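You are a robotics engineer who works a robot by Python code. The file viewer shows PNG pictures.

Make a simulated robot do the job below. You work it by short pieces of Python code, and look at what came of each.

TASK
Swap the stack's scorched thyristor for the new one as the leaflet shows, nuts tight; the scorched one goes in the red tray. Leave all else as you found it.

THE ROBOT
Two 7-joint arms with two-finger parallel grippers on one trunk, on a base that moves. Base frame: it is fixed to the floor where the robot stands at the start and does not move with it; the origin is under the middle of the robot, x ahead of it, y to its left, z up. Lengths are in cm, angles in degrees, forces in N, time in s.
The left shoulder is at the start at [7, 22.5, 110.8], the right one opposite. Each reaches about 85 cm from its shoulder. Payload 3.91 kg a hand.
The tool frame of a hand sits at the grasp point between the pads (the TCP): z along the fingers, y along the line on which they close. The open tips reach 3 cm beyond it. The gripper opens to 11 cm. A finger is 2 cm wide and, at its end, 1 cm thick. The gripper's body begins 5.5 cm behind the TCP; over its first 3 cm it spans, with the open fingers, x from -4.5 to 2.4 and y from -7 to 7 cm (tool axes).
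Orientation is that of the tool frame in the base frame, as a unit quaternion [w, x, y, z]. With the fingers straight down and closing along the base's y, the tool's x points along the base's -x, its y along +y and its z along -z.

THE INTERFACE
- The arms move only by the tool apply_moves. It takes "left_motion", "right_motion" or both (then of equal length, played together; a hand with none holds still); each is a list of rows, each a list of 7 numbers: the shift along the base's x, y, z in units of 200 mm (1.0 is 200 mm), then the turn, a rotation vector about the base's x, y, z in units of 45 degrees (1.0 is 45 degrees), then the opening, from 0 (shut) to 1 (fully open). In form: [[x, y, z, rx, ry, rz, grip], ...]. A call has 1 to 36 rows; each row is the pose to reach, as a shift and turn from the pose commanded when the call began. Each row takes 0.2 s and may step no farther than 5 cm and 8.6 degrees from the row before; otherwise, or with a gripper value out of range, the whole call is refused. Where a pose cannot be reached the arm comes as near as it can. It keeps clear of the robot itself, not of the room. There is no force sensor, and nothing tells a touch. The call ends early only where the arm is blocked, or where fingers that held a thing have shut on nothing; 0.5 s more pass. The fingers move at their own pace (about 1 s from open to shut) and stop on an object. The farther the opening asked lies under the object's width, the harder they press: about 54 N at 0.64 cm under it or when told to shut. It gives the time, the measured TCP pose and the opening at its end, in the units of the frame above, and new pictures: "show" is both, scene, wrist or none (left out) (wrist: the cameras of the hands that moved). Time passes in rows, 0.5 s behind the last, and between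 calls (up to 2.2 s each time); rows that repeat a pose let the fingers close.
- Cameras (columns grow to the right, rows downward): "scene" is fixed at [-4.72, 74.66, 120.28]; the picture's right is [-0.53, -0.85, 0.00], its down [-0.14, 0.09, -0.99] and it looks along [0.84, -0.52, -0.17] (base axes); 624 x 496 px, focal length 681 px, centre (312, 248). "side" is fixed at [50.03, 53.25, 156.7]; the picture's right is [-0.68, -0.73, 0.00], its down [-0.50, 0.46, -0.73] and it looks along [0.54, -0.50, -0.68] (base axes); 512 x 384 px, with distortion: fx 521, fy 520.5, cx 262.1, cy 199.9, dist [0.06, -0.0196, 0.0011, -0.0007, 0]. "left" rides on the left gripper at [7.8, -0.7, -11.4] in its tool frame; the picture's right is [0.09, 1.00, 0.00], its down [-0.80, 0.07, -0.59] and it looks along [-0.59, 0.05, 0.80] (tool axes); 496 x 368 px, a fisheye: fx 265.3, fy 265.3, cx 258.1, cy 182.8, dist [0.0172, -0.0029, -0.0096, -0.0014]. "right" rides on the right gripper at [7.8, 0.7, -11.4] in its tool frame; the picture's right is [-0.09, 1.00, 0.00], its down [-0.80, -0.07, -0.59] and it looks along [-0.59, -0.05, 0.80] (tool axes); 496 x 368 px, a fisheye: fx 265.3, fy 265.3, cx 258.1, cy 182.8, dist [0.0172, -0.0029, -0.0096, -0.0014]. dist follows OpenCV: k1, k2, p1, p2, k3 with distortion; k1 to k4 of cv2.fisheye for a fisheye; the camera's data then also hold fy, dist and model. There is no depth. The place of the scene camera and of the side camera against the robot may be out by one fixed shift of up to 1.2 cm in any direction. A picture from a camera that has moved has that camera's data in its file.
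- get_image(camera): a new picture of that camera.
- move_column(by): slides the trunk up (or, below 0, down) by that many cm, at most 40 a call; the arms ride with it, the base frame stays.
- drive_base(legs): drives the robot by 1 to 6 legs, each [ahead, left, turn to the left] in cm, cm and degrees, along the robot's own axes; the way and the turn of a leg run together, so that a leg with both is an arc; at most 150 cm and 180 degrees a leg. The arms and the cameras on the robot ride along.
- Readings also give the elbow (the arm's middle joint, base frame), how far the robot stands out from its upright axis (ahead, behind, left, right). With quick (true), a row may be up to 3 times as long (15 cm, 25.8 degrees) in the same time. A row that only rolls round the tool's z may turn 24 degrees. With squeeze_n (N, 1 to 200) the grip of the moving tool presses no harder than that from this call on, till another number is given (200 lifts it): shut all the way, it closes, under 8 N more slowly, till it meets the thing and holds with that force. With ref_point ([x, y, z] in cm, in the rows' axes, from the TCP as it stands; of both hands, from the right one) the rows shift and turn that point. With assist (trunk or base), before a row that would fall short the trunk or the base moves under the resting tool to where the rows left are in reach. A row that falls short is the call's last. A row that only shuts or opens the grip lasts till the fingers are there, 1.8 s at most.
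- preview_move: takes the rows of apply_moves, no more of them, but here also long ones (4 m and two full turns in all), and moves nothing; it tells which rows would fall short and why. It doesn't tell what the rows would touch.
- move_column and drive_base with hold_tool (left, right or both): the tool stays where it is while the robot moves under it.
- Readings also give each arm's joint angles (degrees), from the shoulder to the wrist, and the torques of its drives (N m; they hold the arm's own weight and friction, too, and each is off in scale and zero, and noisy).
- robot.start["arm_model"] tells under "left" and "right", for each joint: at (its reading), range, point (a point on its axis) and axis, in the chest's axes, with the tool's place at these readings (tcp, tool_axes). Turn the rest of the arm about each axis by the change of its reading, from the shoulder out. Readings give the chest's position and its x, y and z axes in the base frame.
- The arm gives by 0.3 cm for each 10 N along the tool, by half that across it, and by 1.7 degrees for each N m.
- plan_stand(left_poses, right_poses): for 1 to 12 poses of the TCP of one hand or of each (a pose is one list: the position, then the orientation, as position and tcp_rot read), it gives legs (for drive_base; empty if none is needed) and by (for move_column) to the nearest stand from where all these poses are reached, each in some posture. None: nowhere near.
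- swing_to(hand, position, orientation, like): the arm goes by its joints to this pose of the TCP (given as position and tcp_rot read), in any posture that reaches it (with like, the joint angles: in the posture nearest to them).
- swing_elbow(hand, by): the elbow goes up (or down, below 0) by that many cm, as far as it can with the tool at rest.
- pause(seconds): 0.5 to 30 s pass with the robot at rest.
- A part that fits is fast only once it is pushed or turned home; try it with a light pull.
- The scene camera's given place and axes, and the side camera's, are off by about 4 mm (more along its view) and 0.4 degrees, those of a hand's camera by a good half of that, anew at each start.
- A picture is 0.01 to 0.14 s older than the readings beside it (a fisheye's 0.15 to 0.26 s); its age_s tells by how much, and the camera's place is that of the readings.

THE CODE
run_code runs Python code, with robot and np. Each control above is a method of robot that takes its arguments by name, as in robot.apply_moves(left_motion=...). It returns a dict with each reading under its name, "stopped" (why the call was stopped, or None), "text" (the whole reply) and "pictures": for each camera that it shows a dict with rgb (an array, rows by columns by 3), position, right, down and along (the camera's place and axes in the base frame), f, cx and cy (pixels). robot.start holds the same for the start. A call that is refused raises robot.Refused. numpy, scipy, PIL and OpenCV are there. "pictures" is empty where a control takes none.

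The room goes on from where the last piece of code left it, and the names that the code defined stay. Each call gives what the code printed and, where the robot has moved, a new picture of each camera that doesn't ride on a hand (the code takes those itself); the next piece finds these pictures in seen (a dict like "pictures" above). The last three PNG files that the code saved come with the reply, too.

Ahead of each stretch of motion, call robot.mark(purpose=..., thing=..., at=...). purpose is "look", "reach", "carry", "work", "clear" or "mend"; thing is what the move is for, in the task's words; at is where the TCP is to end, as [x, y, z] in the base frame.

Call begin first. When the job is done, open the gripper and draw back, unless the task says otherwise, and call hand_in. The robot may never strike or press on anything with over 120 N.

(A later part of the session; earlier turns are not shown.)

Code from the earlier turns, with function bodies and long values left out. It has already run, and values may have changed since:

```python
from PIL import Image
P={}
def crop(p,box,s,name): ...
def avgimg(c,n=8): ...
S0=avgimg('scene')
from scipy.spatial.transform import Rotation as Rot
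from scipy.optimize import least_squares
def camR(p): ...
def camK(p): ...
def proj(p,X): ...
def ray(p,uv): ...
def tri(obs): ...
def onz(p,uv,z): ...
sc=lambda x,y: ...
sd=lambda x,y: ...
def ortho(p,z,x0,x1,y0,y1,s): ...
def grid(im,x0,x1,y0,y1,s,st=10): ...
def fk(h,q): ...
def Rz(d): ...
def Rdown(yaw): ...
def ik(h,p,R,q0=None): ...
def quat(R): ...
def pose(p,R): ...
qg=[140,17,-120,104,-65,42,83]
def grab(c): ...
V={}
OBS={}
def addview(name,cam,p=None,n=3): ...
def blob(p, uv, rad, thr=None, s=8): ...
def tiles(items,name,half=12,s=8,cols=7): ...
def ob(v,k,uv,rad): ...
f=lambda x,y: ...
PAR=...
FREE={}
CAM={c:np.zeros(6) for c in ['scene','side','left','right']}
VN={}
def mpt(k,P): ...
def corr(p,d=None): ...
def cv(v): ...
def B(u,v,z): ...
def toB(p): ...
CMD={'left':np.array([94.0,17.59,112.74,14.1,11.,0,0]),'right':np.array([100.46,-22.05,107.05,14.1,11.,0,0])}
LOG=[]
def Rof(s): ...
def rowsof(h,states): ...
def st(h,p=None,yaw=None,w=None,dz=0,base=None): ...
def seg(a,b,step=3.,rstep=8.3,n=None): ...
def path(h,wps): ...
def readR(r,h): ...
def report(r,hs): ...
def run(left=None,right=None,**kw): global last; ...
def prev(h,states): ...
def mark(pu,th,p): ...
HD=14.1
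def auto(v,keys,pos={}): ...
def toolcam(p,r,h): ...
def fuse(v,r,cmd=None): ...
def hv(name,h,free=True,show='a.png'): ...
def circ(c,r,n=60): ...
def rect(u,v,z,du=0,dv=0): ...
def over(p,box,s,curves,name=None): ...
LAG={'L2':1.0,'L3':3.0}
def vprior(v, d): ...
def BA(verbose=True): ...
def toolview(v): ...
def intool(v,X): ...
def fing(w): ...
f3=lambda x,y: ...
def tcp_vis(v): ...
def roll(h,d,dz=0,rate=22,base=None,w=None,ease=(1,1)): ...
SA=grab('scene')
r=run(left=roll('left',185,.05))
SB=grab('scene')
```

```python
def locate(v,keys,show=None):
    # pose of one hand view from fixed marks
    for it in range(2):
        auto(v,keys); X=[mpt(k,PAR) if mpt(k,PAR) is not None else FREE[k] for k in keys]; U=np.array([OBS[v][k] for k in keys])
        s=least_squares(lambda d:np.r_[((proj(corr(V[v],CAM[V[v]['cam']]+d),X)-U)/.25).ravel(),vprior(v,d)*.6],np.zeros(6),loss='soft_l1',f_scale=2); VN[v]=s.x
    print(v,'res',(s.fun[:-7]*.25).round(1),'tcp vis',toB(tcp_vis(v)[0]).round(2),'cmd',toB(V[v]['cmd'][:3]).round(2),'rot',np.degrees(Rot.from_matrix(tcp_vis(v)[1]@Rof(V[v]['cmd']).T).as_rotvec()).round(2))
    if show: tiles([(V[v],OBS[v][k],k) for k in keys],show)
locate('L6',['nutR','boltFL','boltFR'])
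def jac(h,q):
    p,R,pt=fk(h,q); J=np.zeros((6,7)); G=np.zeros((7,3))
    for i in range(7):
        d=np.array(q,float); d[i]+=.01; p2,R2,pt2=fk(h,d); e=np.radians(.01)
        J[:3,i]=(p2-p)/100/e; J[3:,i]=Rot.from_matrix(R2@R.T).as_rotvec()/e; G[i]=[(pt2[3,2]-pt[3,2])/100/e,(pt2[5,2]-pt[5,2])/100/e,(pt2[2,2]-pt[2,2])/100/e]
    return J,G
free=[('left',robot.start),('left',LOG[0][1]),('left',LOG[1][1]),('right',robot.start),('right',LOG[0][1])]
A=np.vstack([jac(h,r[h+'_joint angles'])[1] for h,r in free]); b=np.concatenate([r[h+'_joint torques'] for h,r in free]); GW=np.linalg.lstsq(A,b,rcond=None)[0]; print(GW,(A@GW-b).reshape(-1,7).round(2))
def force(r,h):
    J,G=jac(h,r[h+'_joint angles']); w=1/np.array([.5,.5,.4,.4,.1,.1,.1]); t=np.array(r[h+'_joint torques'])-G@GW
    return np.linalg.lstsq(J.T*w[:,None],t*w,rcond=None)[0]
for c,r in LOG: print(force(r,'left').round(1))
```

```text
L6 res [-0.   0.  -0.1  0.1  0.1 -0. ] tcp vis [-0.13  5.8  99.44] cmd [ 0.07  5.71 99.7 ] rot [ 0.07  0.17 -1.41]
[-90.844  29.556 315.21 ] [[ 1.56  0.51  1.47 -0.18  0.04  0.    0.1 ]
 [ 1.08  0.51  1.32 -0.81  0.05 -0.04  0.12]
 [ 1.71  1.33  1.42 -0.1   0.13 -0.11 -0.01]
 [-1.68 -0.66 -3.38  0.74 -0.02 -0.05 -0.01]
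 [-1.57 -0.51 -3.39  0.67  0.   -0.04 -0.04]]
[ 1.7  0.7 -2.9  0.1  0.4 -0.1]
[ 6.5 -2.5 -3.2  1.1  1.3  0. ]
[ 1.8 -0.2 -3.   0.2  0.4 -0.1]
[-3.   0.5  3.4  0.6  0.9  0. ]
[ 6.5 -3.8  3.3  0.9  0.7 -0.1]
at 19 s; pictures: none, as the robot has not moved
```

```python
def stroke(h,d,p,dz,wo=4.0,wc=2.0):
    o=st(h,w=wo); back=roll(h,-d,base=o,rate=23.9,ease=(0,1))
    for i,s in enumerate(back): s[:3]=o[:3]+(p-o[:3])*(i+1)/len(back)
    g=st(h,w=wc,base=back[-1])
    return [o]+back+[g]+roll(h,d,dz,base=g,rate=23.9)
TURN={'left':345}
r=run(left=stroke('left',345,B(.12,5.76,99.65),.45)); TURN['left']+=345
hv('L7','left',False); LAG['L7']=1.5; locate('L7',['nutR','boltFL','boltFR']); print(force(r,'left').round(1),blob(V['L7'],f3(778,483),10))
SB=grab('scene')
Image.fromarray(np.hstack([over(p,(328,245,364,285),12,[]) for p in(S0,SB)])).save('b.png')
```

```text
left t 26.9 uvz [-0.08  5.83 99.74] dp [-0.21  0.02 -0.36] dr [ 0.07  0.36 -0.08] w 2.8 
   q [133.2, 16.9, -114.5, 99.8, -72.8, 38.7, 169.8] tq [13.17, 2.28, 5.76, -8.68, -0.69, -0.23, -0.01]
L7 res [-0.   0.  -0.1  0.   0.1 -0. ] tcp vis [ 0.03  5.79 99.78] cmd [  0.12   5.76 100.1 ] rot [ 0.07  0.19 -2.76]
[10.2 -3.9  7.8  2.2  2.  -0. ] [259.766 156.792]
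at 27 s; pictures: scene, side, a.png, b.png
```

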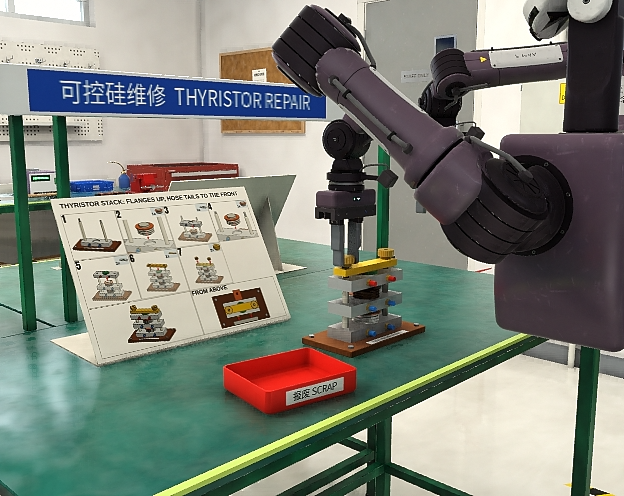

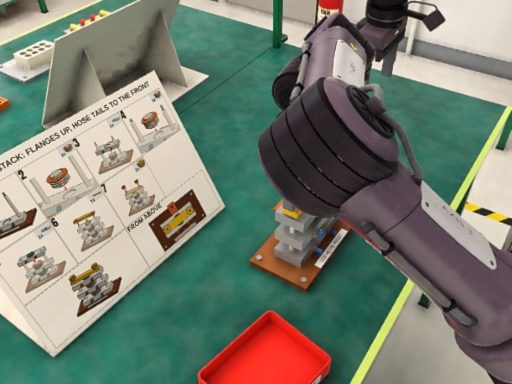

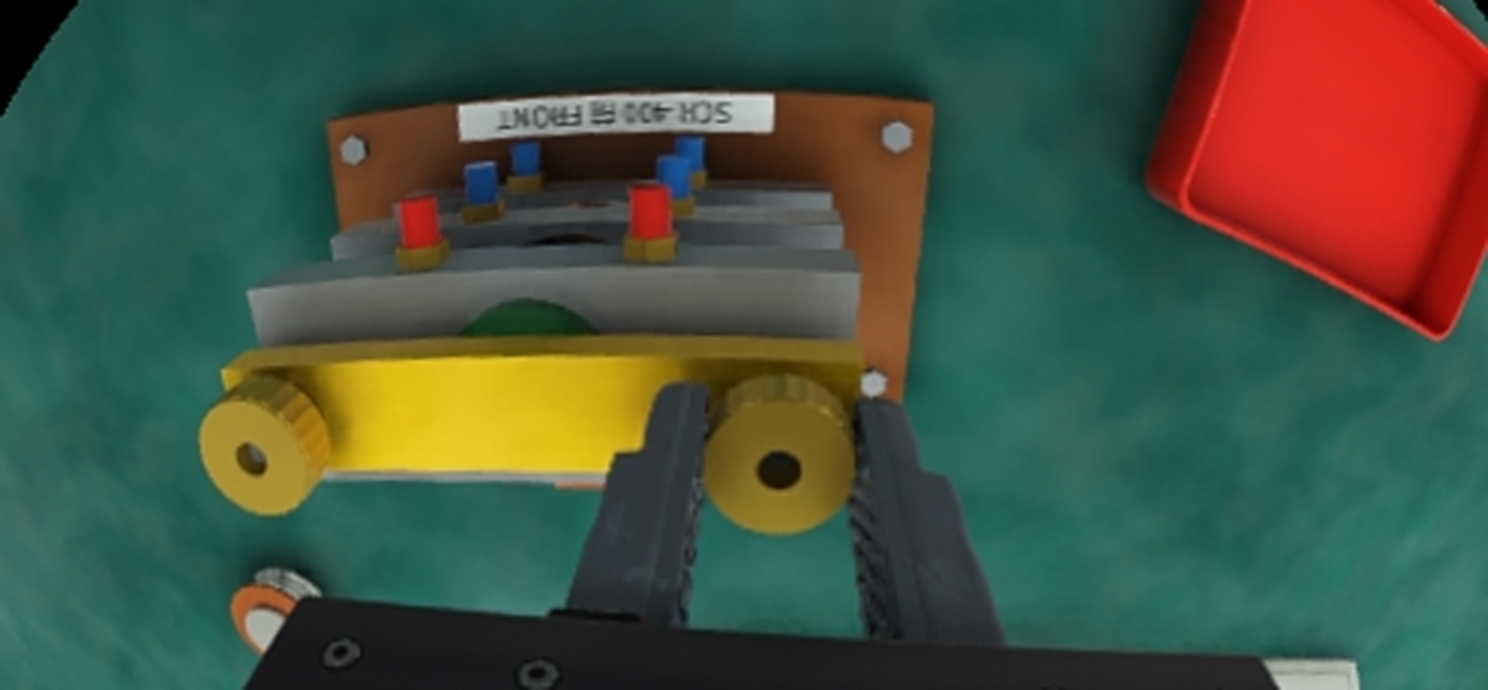

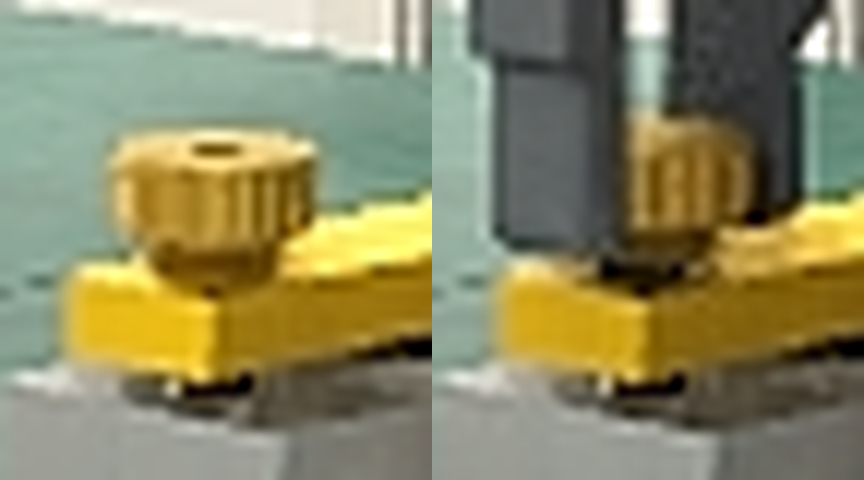

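```python
cnt=7
def check(h,keys):
    global cnt; cnt+=1; n=h[0].upper()+str(cnt)
    hv(n,h,False); LAG[n]=3; 
    az=(camR(P[h])@Rdown(0))@np.array([0,0,1.]); locate(n,keys); print('F',force(last,h).round(1)); return tcp_vis(n)[0]-CMD[h][:3],n
for i in range(2):
    z=99.62+.15*TURN['left']/360-.1
    r=run(left=stroke('left',345,B(.1,5.77,z),.47)); TURN['left']+=345
    d,n=check('left',['nutR','boltFL','boltFR']); print(TURN,d)
    if d[2]>-.2: break
SB=grab('scene')
Image.fromarray(np.hstack([over(p,(328,245,364,285),12,[]) for p in(S0,SB)])).save('b.png')
```

```text
left t 35.5 uvz [ 0.05  5.76 99.8 ] dp [-0.04 -0.02 -0.48] dr [0.11 0.01 0.04] w 2.71 
   q [134.2, 16.8, -115.4, 100.3, -71.5, 39.1, 170.4] tq [14.1, 1.93, 5.17, -8.49, -0.44, 0.16, -0.08]
L8 res [-0.   0.1 -0.  -0.   0.1 -0.1] tcp vis [ 0.03  5.79 99.91] cmd [  0.1    5.77 100.28] rot [ 0.01 -0.08 -2.09]
F [ 9.5 -4.1  8.3  2.   2.2 -0.1]
{'left': 1035} [-0.074 -0.003 -0.372]
left t 44.0 uvz [ -0.     5.83 100.09] dp [-0.11  0.03 -0.33] dr [ 0.    0.   -0.09] w 2.78 
   q [133.7, 17.1, -114.6, 100.2, -72.5, 38.8, 170.0] tq [13.45, 2.66, 5.4, -8.6, -0.83, -0.19, -0.04]
L9 res [-0.   0.  -0.1  0.   0.1 -0. ] tcp vis [  0.01   5.81 100.04] cmd [  0.1    5.77 100.42] rot [-0.04 -0.12 -2.79]
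F [ 9.3 -2.1  8.1  1.9  1.8 -0. ]
{'left': 1380} [-0.093  0.019 -0.384]
at 44 s; pictures: scene, side, a.png, b.png
```

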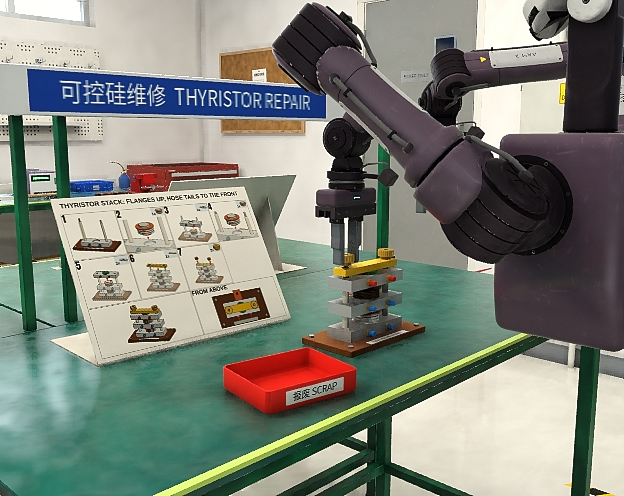

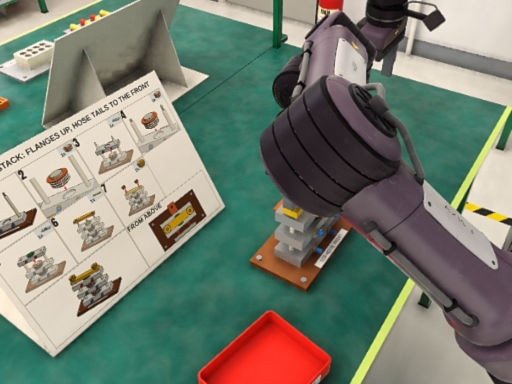

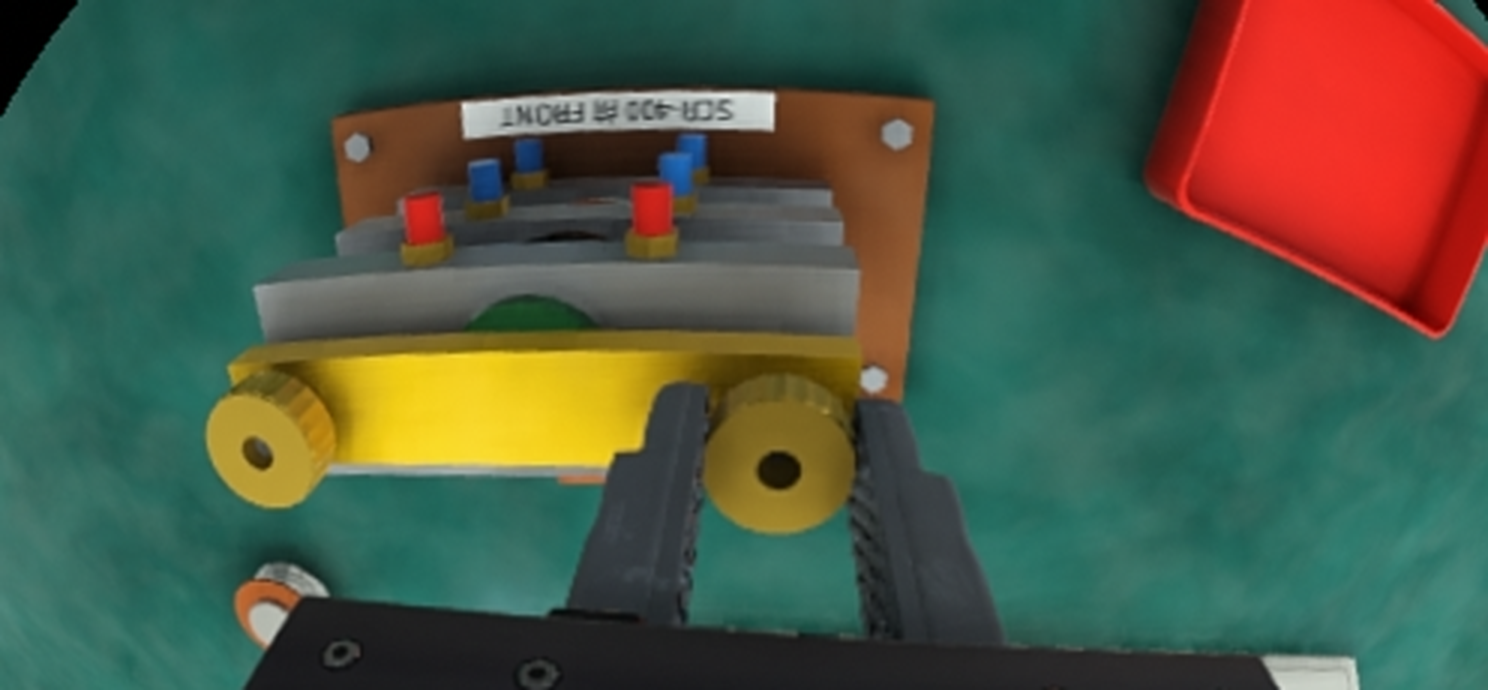

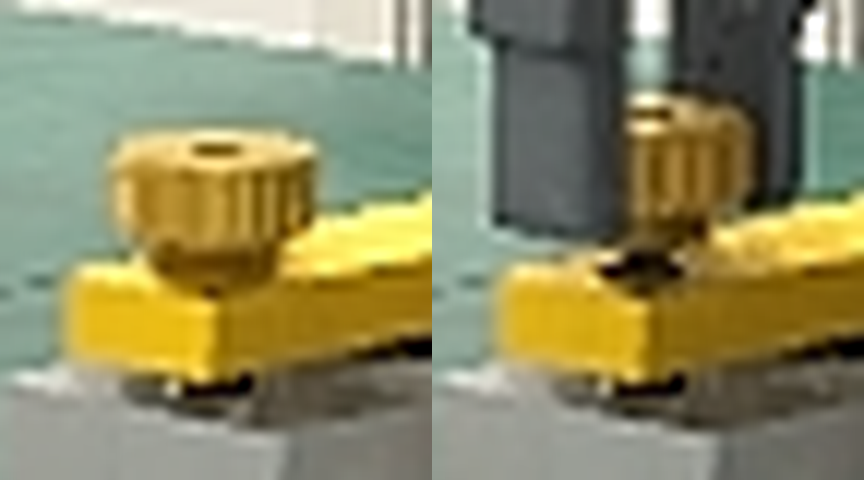

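```python
for i in range(4):
    z=99.55+.13*TURN['left']/360
    r=run(left=stroke('left',345,B(.1,5.77,z),.47)); TURN['left']+=345
    d,n=check('left',['nutR','boltFL','boltFR']); print(TURN,d,blob(V[n],f3(778,472),10))
    if d[2]>-.22: break
SB=grab('scene')
Image.fromarray(np.hstack([over(p,(328,240,364,285),12,[]) for p in(S0,SB)])).save('b.png')
```

```text
left t 52.6 uvz [ -0.06   6.02 100.56] dp [-0.21  0.2   0.04] dr [-0.01  0.11  0.26] w 2.74 
   q [133.9, 16.8, -114.4, 99.3, -73.3, 39.3, 169.6] tq [10.42, 1.09, 3.47, -5.99, -0.09, 0.1, -0.05]
L10 res [ 0.  -0.1 -0.1  0.   0.   0. ] tcp vis [ -0.03   5.84 100.45] cmd [  0.1    5.77 100.52] rot [-0.07 -0.04 -1.71]
F [ 6.  -2.7 -2.4  1.1  1.3 -0.1]
{'left': 1725} [-0.146  0.031 -0.071] [259.801 156.792]
at 53 s; pictures: scene, side, a.png, b.png
```

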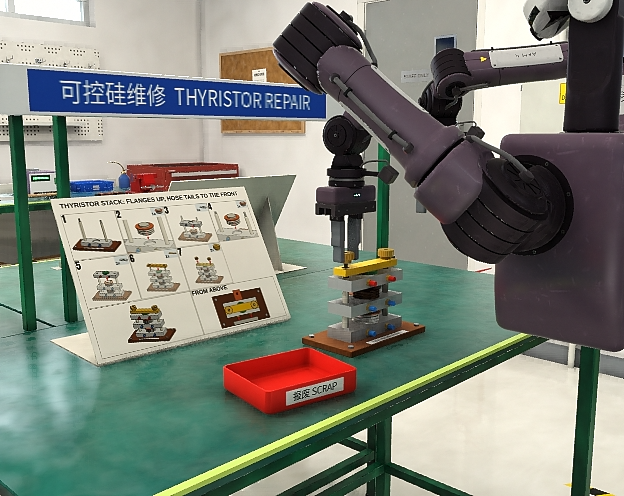

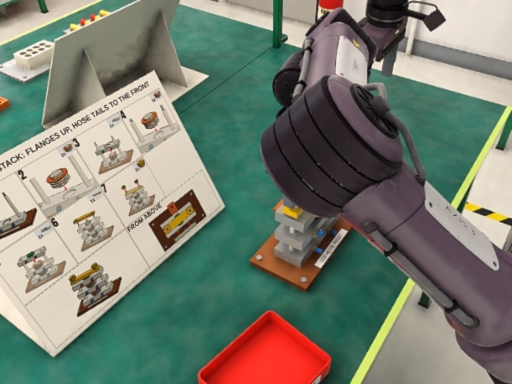

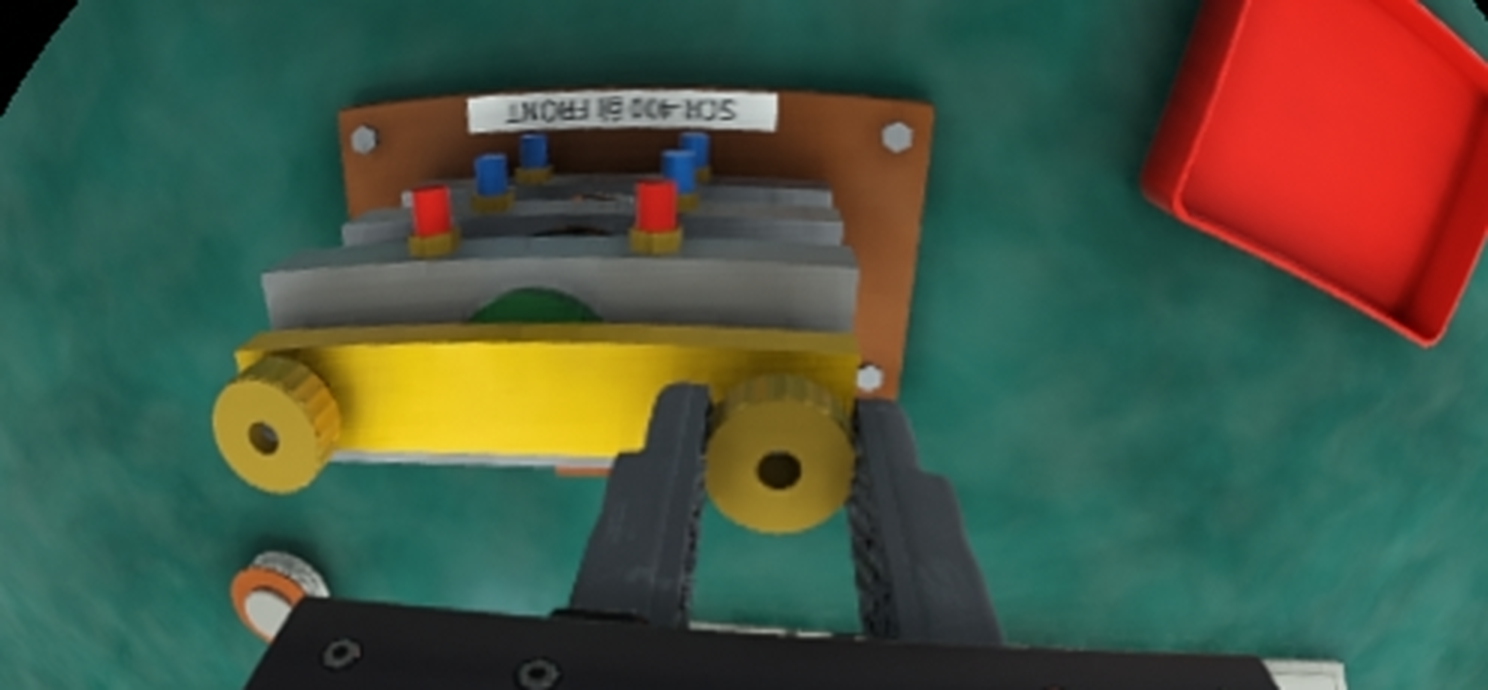

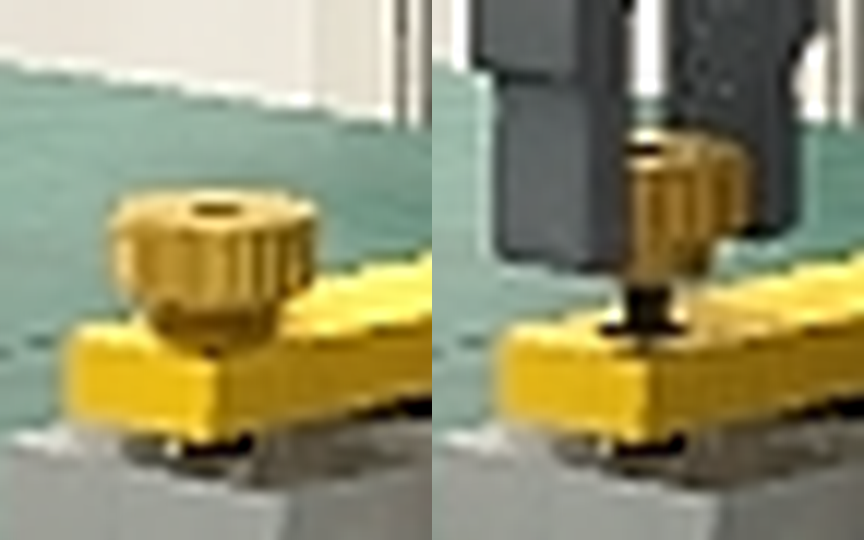

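```python
def curve(a,wps,vmax=4.,rmax=8.3,acc=.7,rad=3.,v0=0,v1=0):
    # rounded polyline through states, with a smooth speed profile; returns rows
    S=[np.array(a,float)]+[np.array(w,float) for w in wps]; D=[S[0]]
    dist=lambda p,q:max(np.linalg.norm(p[:3]-q[:3]),1e-6)
    for i in range(1,len(S)-1):
        rr=rad[i-1] if hasattr(rad,'__len__') else rad
        l0,l1=dist(S[i],S[i-1]),dist(S[i],S[i+1]); p0=S[i]+(S[i-1]-S[i])*min(rr/l0,.5); p1=S[i]+(S[i+1]-S[i])*min(rr/l1,.5)
        D+=list(np.linspace(D[-1],p0,60)[1:])+[(1-t)**2*p0+2*t*(1-t)*S[i]+t*t*p1 for t in np.linspace(0,1,40)[1:]]
    D+=list(np.linspace(D[-1],S[-1],120)[1:]); D=np.array(D)
    ds=np.maximum(np.linalg.norm(np.diff(D[:,:3],axis=0),axis=1),np.abs(np.diff(D[:,3]))*vmax/rmax)+1e-9; s=np.r_[0,np.cumsum(ds)]; m=(s[1:]+s[:-1])/2
    v=np.minimum(vmax,np.minimum(np.sqrt(v0**2+2*acc*m),np.sqrt(v1**2+2*acc*(s[-1]-m)))); t=np.r_[0,np.cumsum(ds/v)]; n=int(np.ceil(t[-1]))
    return [np.array([np.interp(x,t,D[:,j]) for j in range(D.shape[1])]) for x in np.linspace(0,t[-1],n+1)[1:]]
ZT=81.5
print('bench check',toB(tri([(cv('S0'),sc(428,893)),(cv('D0'),sd(457,1133))])[0]))
h='left'; NL=B(5,19,ZT+3.70+.08)
rows=curve(CMD[h],[st(h,dz=3.6),st(h,B(5,19,101),HD-30),st(h,NL,HD-30)],rad=[1.8,6],acc=.6); print(len(rows)); prev(h,rows)
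mark('carry','left nut',NL)
r=run(left=rows); print(force(r,h).round(1))
hv('L11',h); SB=grab('scene'); uv=proj(cv('S0'),B(5,19,ZT))[0]; bx=(int(uv[0])-25,int(uv[1])-35,int(uv[0])+25,int(uv[1])+15)
_=over(corr(dict(SB,cam='scene')),bx,14,[circ(B(5,19,ZT),1.)],'b.png')
```

```text
bench check [-5.861 10.991 81.796]
15
every row is in reach
left t 55.9 uvz [ 4.93 19.11 85.37] dp [-0.09  0.09  0.09] dr [ 0.23 -0.03 -0.08] w 2.74 
   q [117.5, 32.6, -126.5, 98.6, -66.1, 19.2, 122.8] tq [11.8, -1.55, 4.86, -3.44, 0.13, 0.19, -0.1]
[ 4.6 -2.1 -3.4  0.6  1.1 -0.1]
at 56 s; pictures: scene, side, a.png, b.png
```

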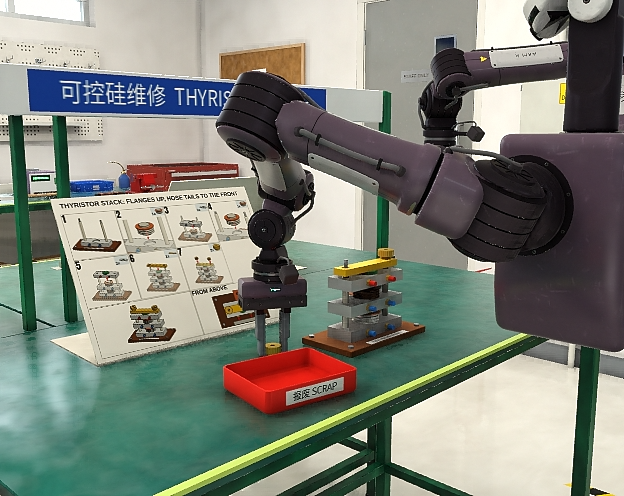

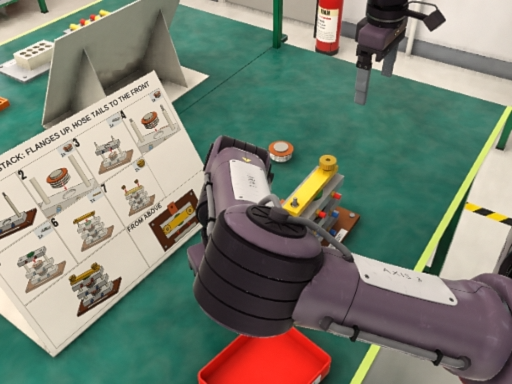

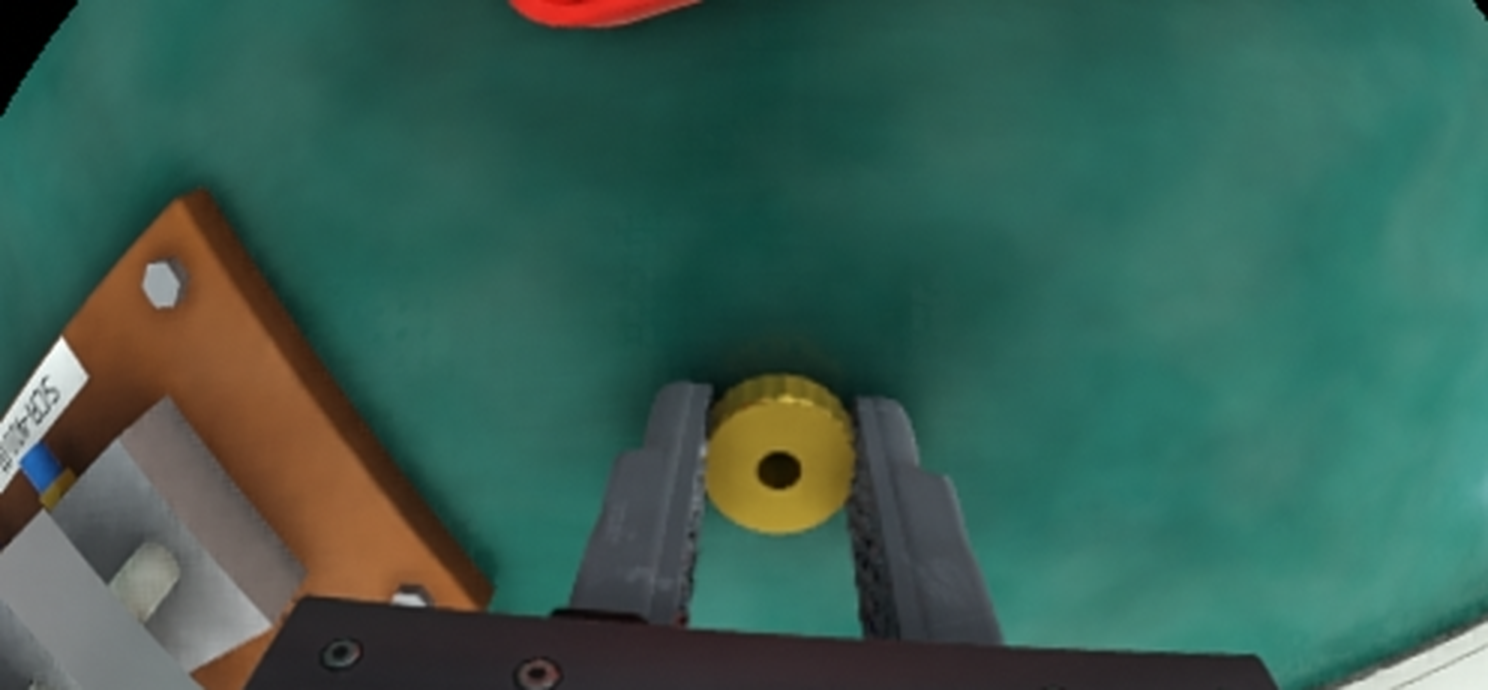

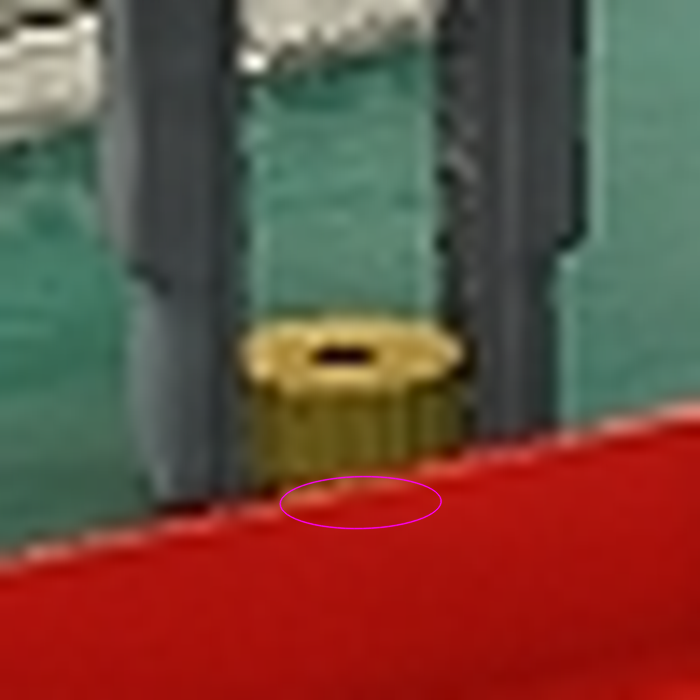

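```python
for z in[82.7,81.7,81.5]: print(z,proj(cv('L11'),B(-PAR['pu'],PAR['pv'],z))*3)
NLs=CMD['left'].copy()
o=st('left',w=4.6); WAITL=B(4,19,107)
mark('clear','left nut',WAITL)
r=run(left=[o]+curve(o,[st('left',dz=3,base=o),st('left',WAITL,w=7.5)],acc=1.0))
hv('L12','left'); locate('L12',['nutR','boltFL','boltBL'])
for q0 in [qg]:
    for yaw in [0,-40,-90,90,180]:
        q,e=ik('right',np.array([45-0.45,-12,107-110.75]),Rdown(yaw),q0); print(yaw,q.round(0),round(e,2))
```

```text
82.7 [[185.975 190.491]]
81.7 [[212.96  178.956]]
81.5 [[218.118 176.814]]
left t 58.9 uvz [  3.68  19.03 106.9 ] dp [-0.31 -0.05 -0.1 ] dr [ 0.24  0.08 -0.08] w 7.53 
   q [147.2, 24.8, -131.6, 93.5, -77.5, 48.9, 114.6] tq [10.43, -0.66, 3.7, -6.41, -0.03, -0.04, -0.08]
L12 res [ 0.  -0.1 -0.   0.   0.1  0. ] tcp vis [  3.84  19.01 106.9 ] cmd [  4.  19. 107.] rot [ 0.19  0.08 -0.05]
0 [ 149.   23. -126.  101.  -73.   50.  159.] 0.0
-40 [ 147.   11. -135.   83.  -84.   63.  172.] 6.41
-90 [ 150.   22. -128.  102.  -71.   52. -110.] 0.0
90 [ 150.   22. -128.  102.  -71.   52.   70.] 0.0
180 [ 150.   22. -128.  102.  -71.   52.  -20.] 0.0
at 59 s; pictures: scene, side, a.png
```

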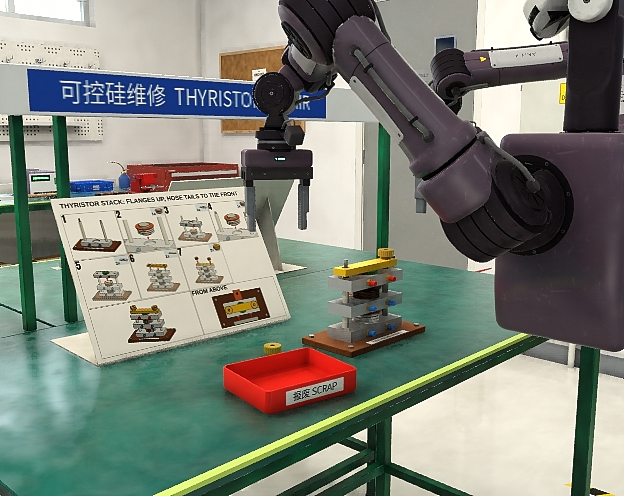

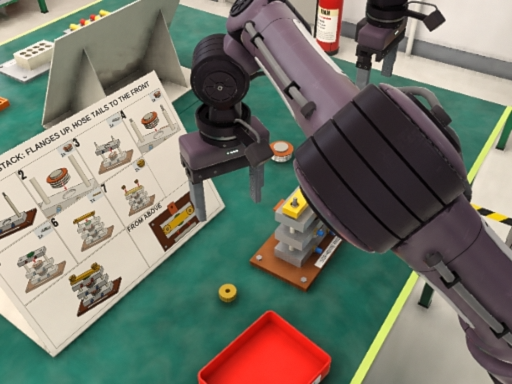

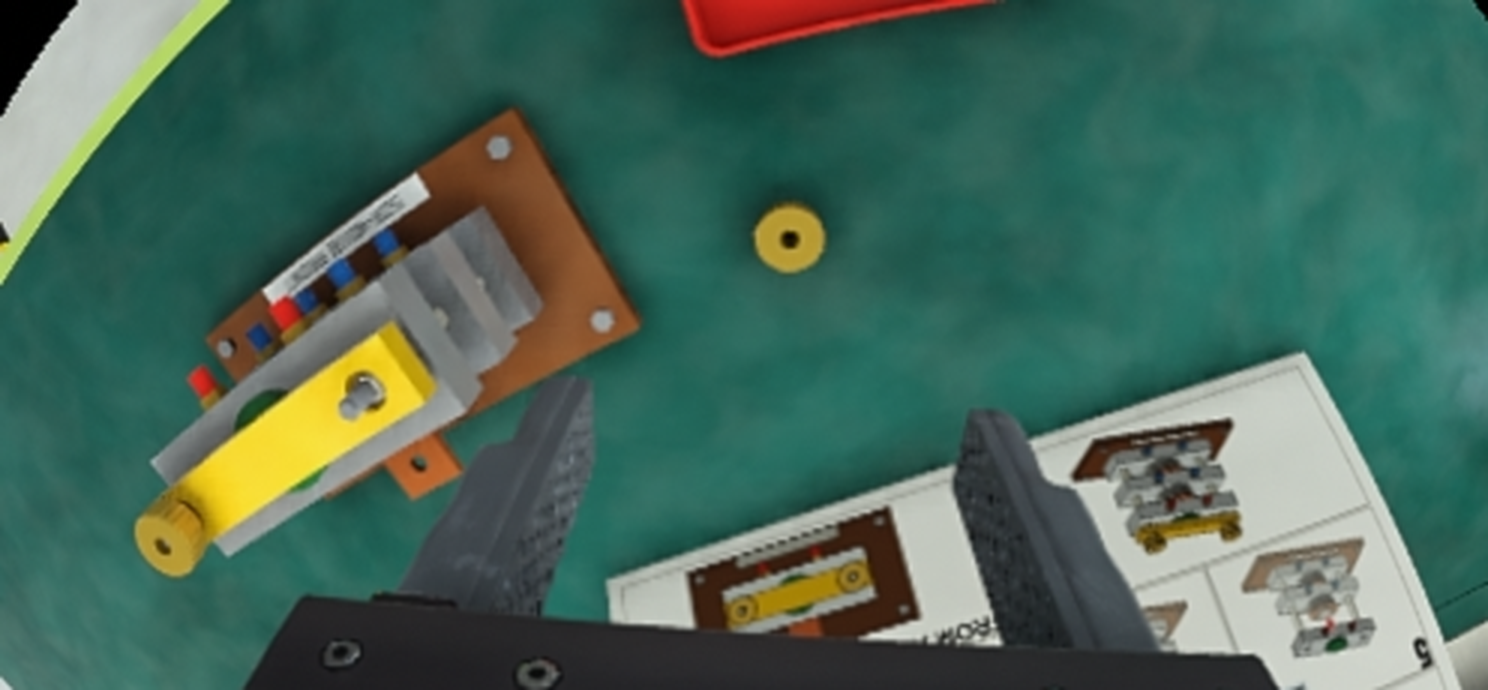

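```python
qa=np.array(last['right_joint angles']); qb,e=ik('right',np.array([45.9-0.45,-10.5,107.5-110.75]),Rdown(0),qg); print(qb)
for t in np.linspace(0,1,11):
    p,R,pt=fk('right',qa+(qb-qa)*t); print(round(t,1),(p+[-45.5,0,110.75]).round(1),R[:,2].round(2),(pt[3]+[-45.5,0,110.75]).round(0))
print(toB([50.46,-10.04,0]))
prev('right',[st('right',B(0,-5.83,103))])
```

```text
[ 148.157   19.335 -125.555   97.673  -72.838   51.838  158.599]
0.0 [ -1.  -23.9 107.4] [ 0.01 -0.   -1.  ] [-28. -38. 134.]
0.1 [ -2.2 -33.6 110.8] [ 0.14  0.15 -0.98] [-35. -44. 132.]
0.2 [ -4.2 -39.4 110.2] [ 0.25  0.35 -0.9 ] [-40. -48. 127.]
0.3 [ -4.6 -40.3 107.3] [ 0.31  0.55 -0.78] [-42. -51. 120.]
0.4 [ -2.9 -36.4 104.7] [ 0.27  0.73 -0.63] [-39. -52. 114.]
0.5 [ -0.7 -29.1 103.9] [ 0.14  0.84 -0.52] [-34. -52. 110.]
0.6 [  0.2 -20.4 104.6] [-0.04  0.86 -0.51] [-27. -50. 110.]
0.7 [ -0.6 -12.6 105.5] [-0.19  0.77 -0.61] [-21. -47. 114.]
0.8 [ -1.8  -7.7 105.5] [-0.25  0.58 -0.77] [-18. -42. 120.]
0.9 [ -1.9  -7.  105.4] [-0.18  0.31 -0.93] [-19. -37. 128.]
1.0 [ -0.  -10.5 107.5] [-0.  0. -1.] [-23. -31. 135.]
[-45.644   1.113   0.   ]
right hand would fall short: row 1 (row 1: joint 2, 5 at its end (1 is at the shoulder); short by 10.5 cm and 0.0 degrees; another posture of the arm reaches the last pose; with assist the robot looks for a place from which the rows are in reach)
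at 59 s; pictures: scene, side
```

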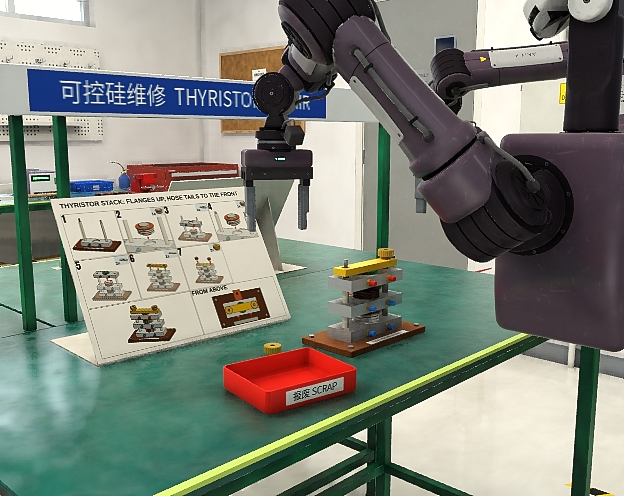

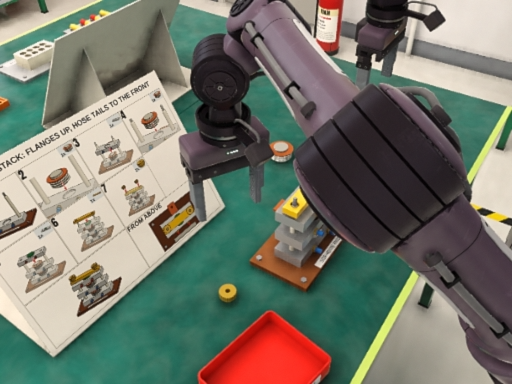

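```python
pt_=B(0,-13,109); qb,e=ik('right',np.array([45.6-0.45,-14.1,109-110.75]),Rdown(0),qg); print(qb)
mark('reach','right nut',B(0,-5.83,99.5))
r=robot.swing_to(hand='right',position=[float(x) for x in pt_],orientation=quat(Rdown(HD)),like=[float(x) for x in qb]); last=r
CMD['right']=np.r_[pt_,HD,11,0,0]; report(r,['right','left']); print(r['text'])
hv('R3','right')
```

```text
[ 152.594   22.359 -130.049   98.874  -74.1     53.851  153.147]
right t 65.9 uvz [  0.01 -12.94 108.84] dp [-0.01  0.07 -0.16] dr [0.19 0.37 0.15] w 10.99 
   q [150.9, 24.6, -126.2, 99.2, -78.5, 51.8, 151.8] tq [12.85, 0.07, 8.33, -7.55, -0.01, -0.03, 0.07]
left t 65.9 uvz [  3.7   19.08 106.87] dp [-0.31  0.   -0.13] dr [ 0.24  0.08 -0.08] w 7.53 
   q [147.2, 24.9, -131.6, 93.5, -77.5, 48.8, 114.7] tq [10.41, -1.0, 3.69, -6.85, -0.05, 0.06, -0.02]
time: 65.9
left_position: [93.96, 19.37, 106.87]
left_tcp_rot: [-0.001, 0.139, 0.99, 0.002]
left_grip_width: 7.53
left_joint angles: [147.2, 24.9, -131.6, 93.5, -77.5, 48.8, 114.7]
left_joint torques: [10.41, -1.0, 3.69, -6.85, -0.05, 0.06, -0.02]
left_elbow: [64.82, 28.49, 133.46]
right_position: [98.16, -12.58, 108.84]
right_tcp_rot: [-0.003, -0.124, 0.992, 0.002]
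right_grip_width: 10.99
right_joint angles: [150.9, 24.6, -126.2, 99.2, -78.5, 51.8, 151.8]
right_joint torques: [12.85, 0.07, 8.33, -7.55, -0.01, -0.03, 0.07]
right_elbow: [80.17, -37.4, 134.91]
trunk travel left (down, up): [-60.3, 33.7]
robot x, y, heading: [50.46, -10.04, 14.1]
stands out: [54.4, 26.5, 41.7, 41.1]
chest position: [51.02, -9.78, 110.92]
chest axes: [[0.9698, 0.2437, -0.0039], [-0.2437, 0.9698, -0.0001], [0.0038, 0.0011, 1.0]]
at 66 s; pictures: scene, side, a.png
```

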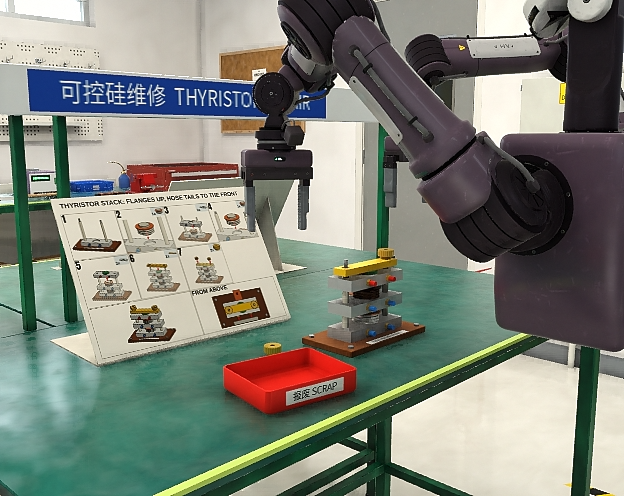

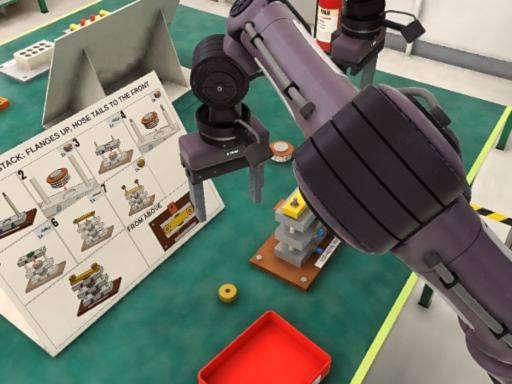

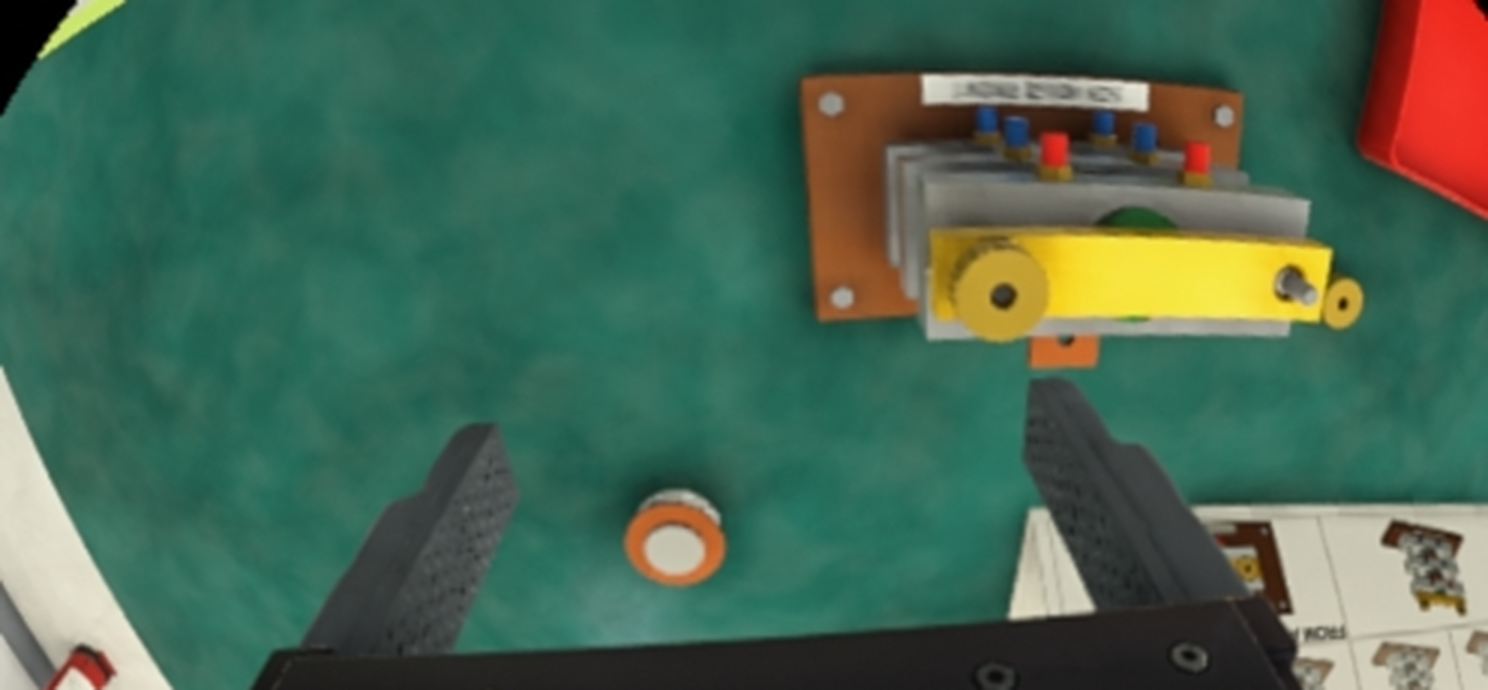

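```python
locate('R3',['nutR','boltFR','boltBR','boltFL']); ob('R3','new',f3(675,550),0)
h='right'
rows=curve(CMD[h],[st(h,B(.05,-5.85,104.5),HD+2,4.8),st(h,B(.05,-5.85,99.68),HD+2,4.6)],acc=.5)
r=run(right=rows); hv('R4',h); locate('R4',['nutR','boltFR','boltFL'],'b.png'); print(intool('R4',mpt('nutR',PAR)))
crop(grab('scene'),(320,220,420,300),9,'c.png')
```

```text
R3 res [ 0.   0.1  0.1  0.   0.  -0.  -0.1 -0.1] tcp vis [  0.1  -12.96 109.01] cmd [  0. -13. 109.] rot [0.2  0.15 0.1 ]
right t 68.4 uvz [ 0.04 -5.82 99.67] dp [-0.02  0.03 -0.01] dr [-0.24  0.08 -0.36] w 4.65 
   q [137.0, 19.3, -119.6, 102.9, -68.9, 39.9, 167.7] tq [13.53, 0.58, 9.18, -6.93, 0.08, -0.01, -0.03]
R4 res [ 0.   0.1  0.1 -0.1 -0.1 -0. ] tcp vis [ 0.04 -5.75 99.71] cmd [ 0.05 -5.85 99.68] rot [-0.18  0.04 -0.35]
[ 0.036 -0.07   1.846]
at 68 s; pictures: scene, side, a.png, b.png, c.png
```

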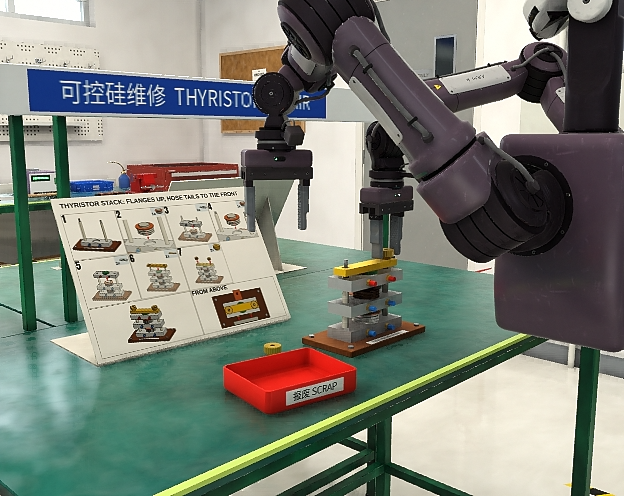

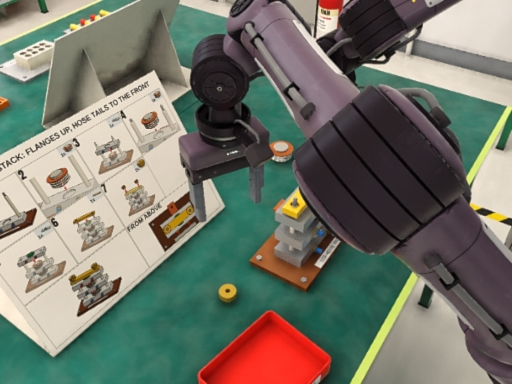

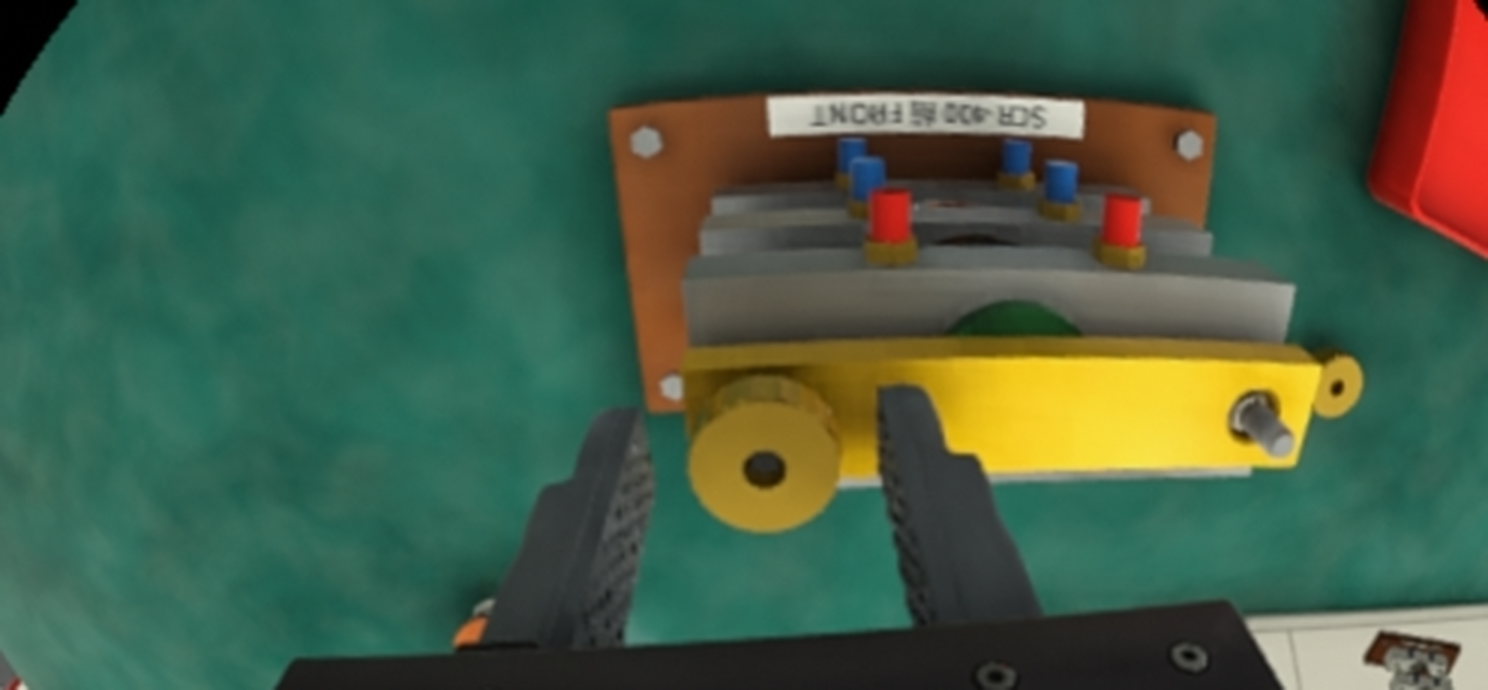

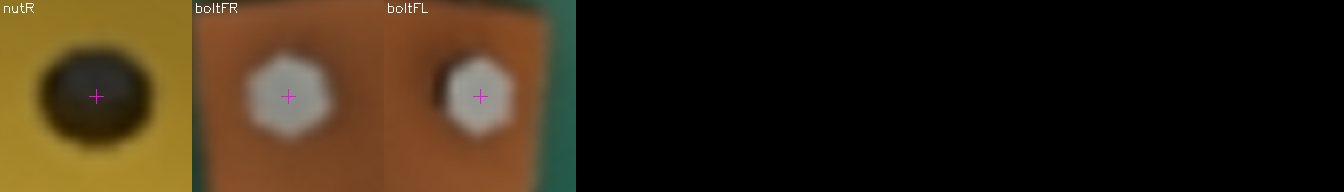

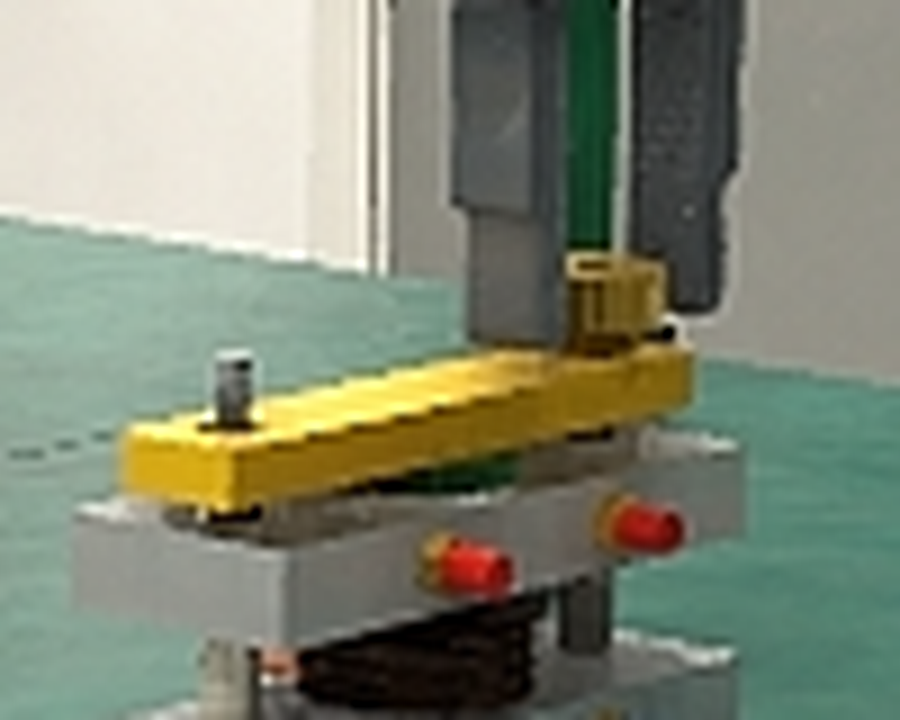

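```python
h='right'; mark('work','right nut',CMD[h])
s=st(h,B(.03,-5.89,99.55)); g=st(h,w=2.0,base=s)
r=run(right=[s,g]+roll(h,175,.1,base=g)); hv('R5',h,False); LAG['R5']=2.5; locate('R5',['boltBR','boltBL','lug'],'b.png'); print(force(r,h).round(1),blob(V['R5'],f3(766,475),10))
```

```text
right t 71.6 uvz [-0.06 -5.87 99.64] dp [-0.1   0.   -0.01] dr [-0.11 -0.01 -0.08] w 2.74 
   q [143.9, 16.0, -128.2, 105.0, -57.3, 44.2, -2.6] tq [13.49, 1.05, 6.68, -6.5, -0.2, 0.28, 0.0]
R5 res [-0.1 -0.   0.1 -0.   0.1 -0. ] tcp vis [-0.07 -5.97 99.63] cmd [ 0.03 -5.89 99.65] rot [-0.21 -0.07 -2.43]
[-5.8  3.1  6.1 -1.1 -0.8 -0. ] [253.926 157.473]
at 72 s; pictures: scene, side, a.png, b.png
```

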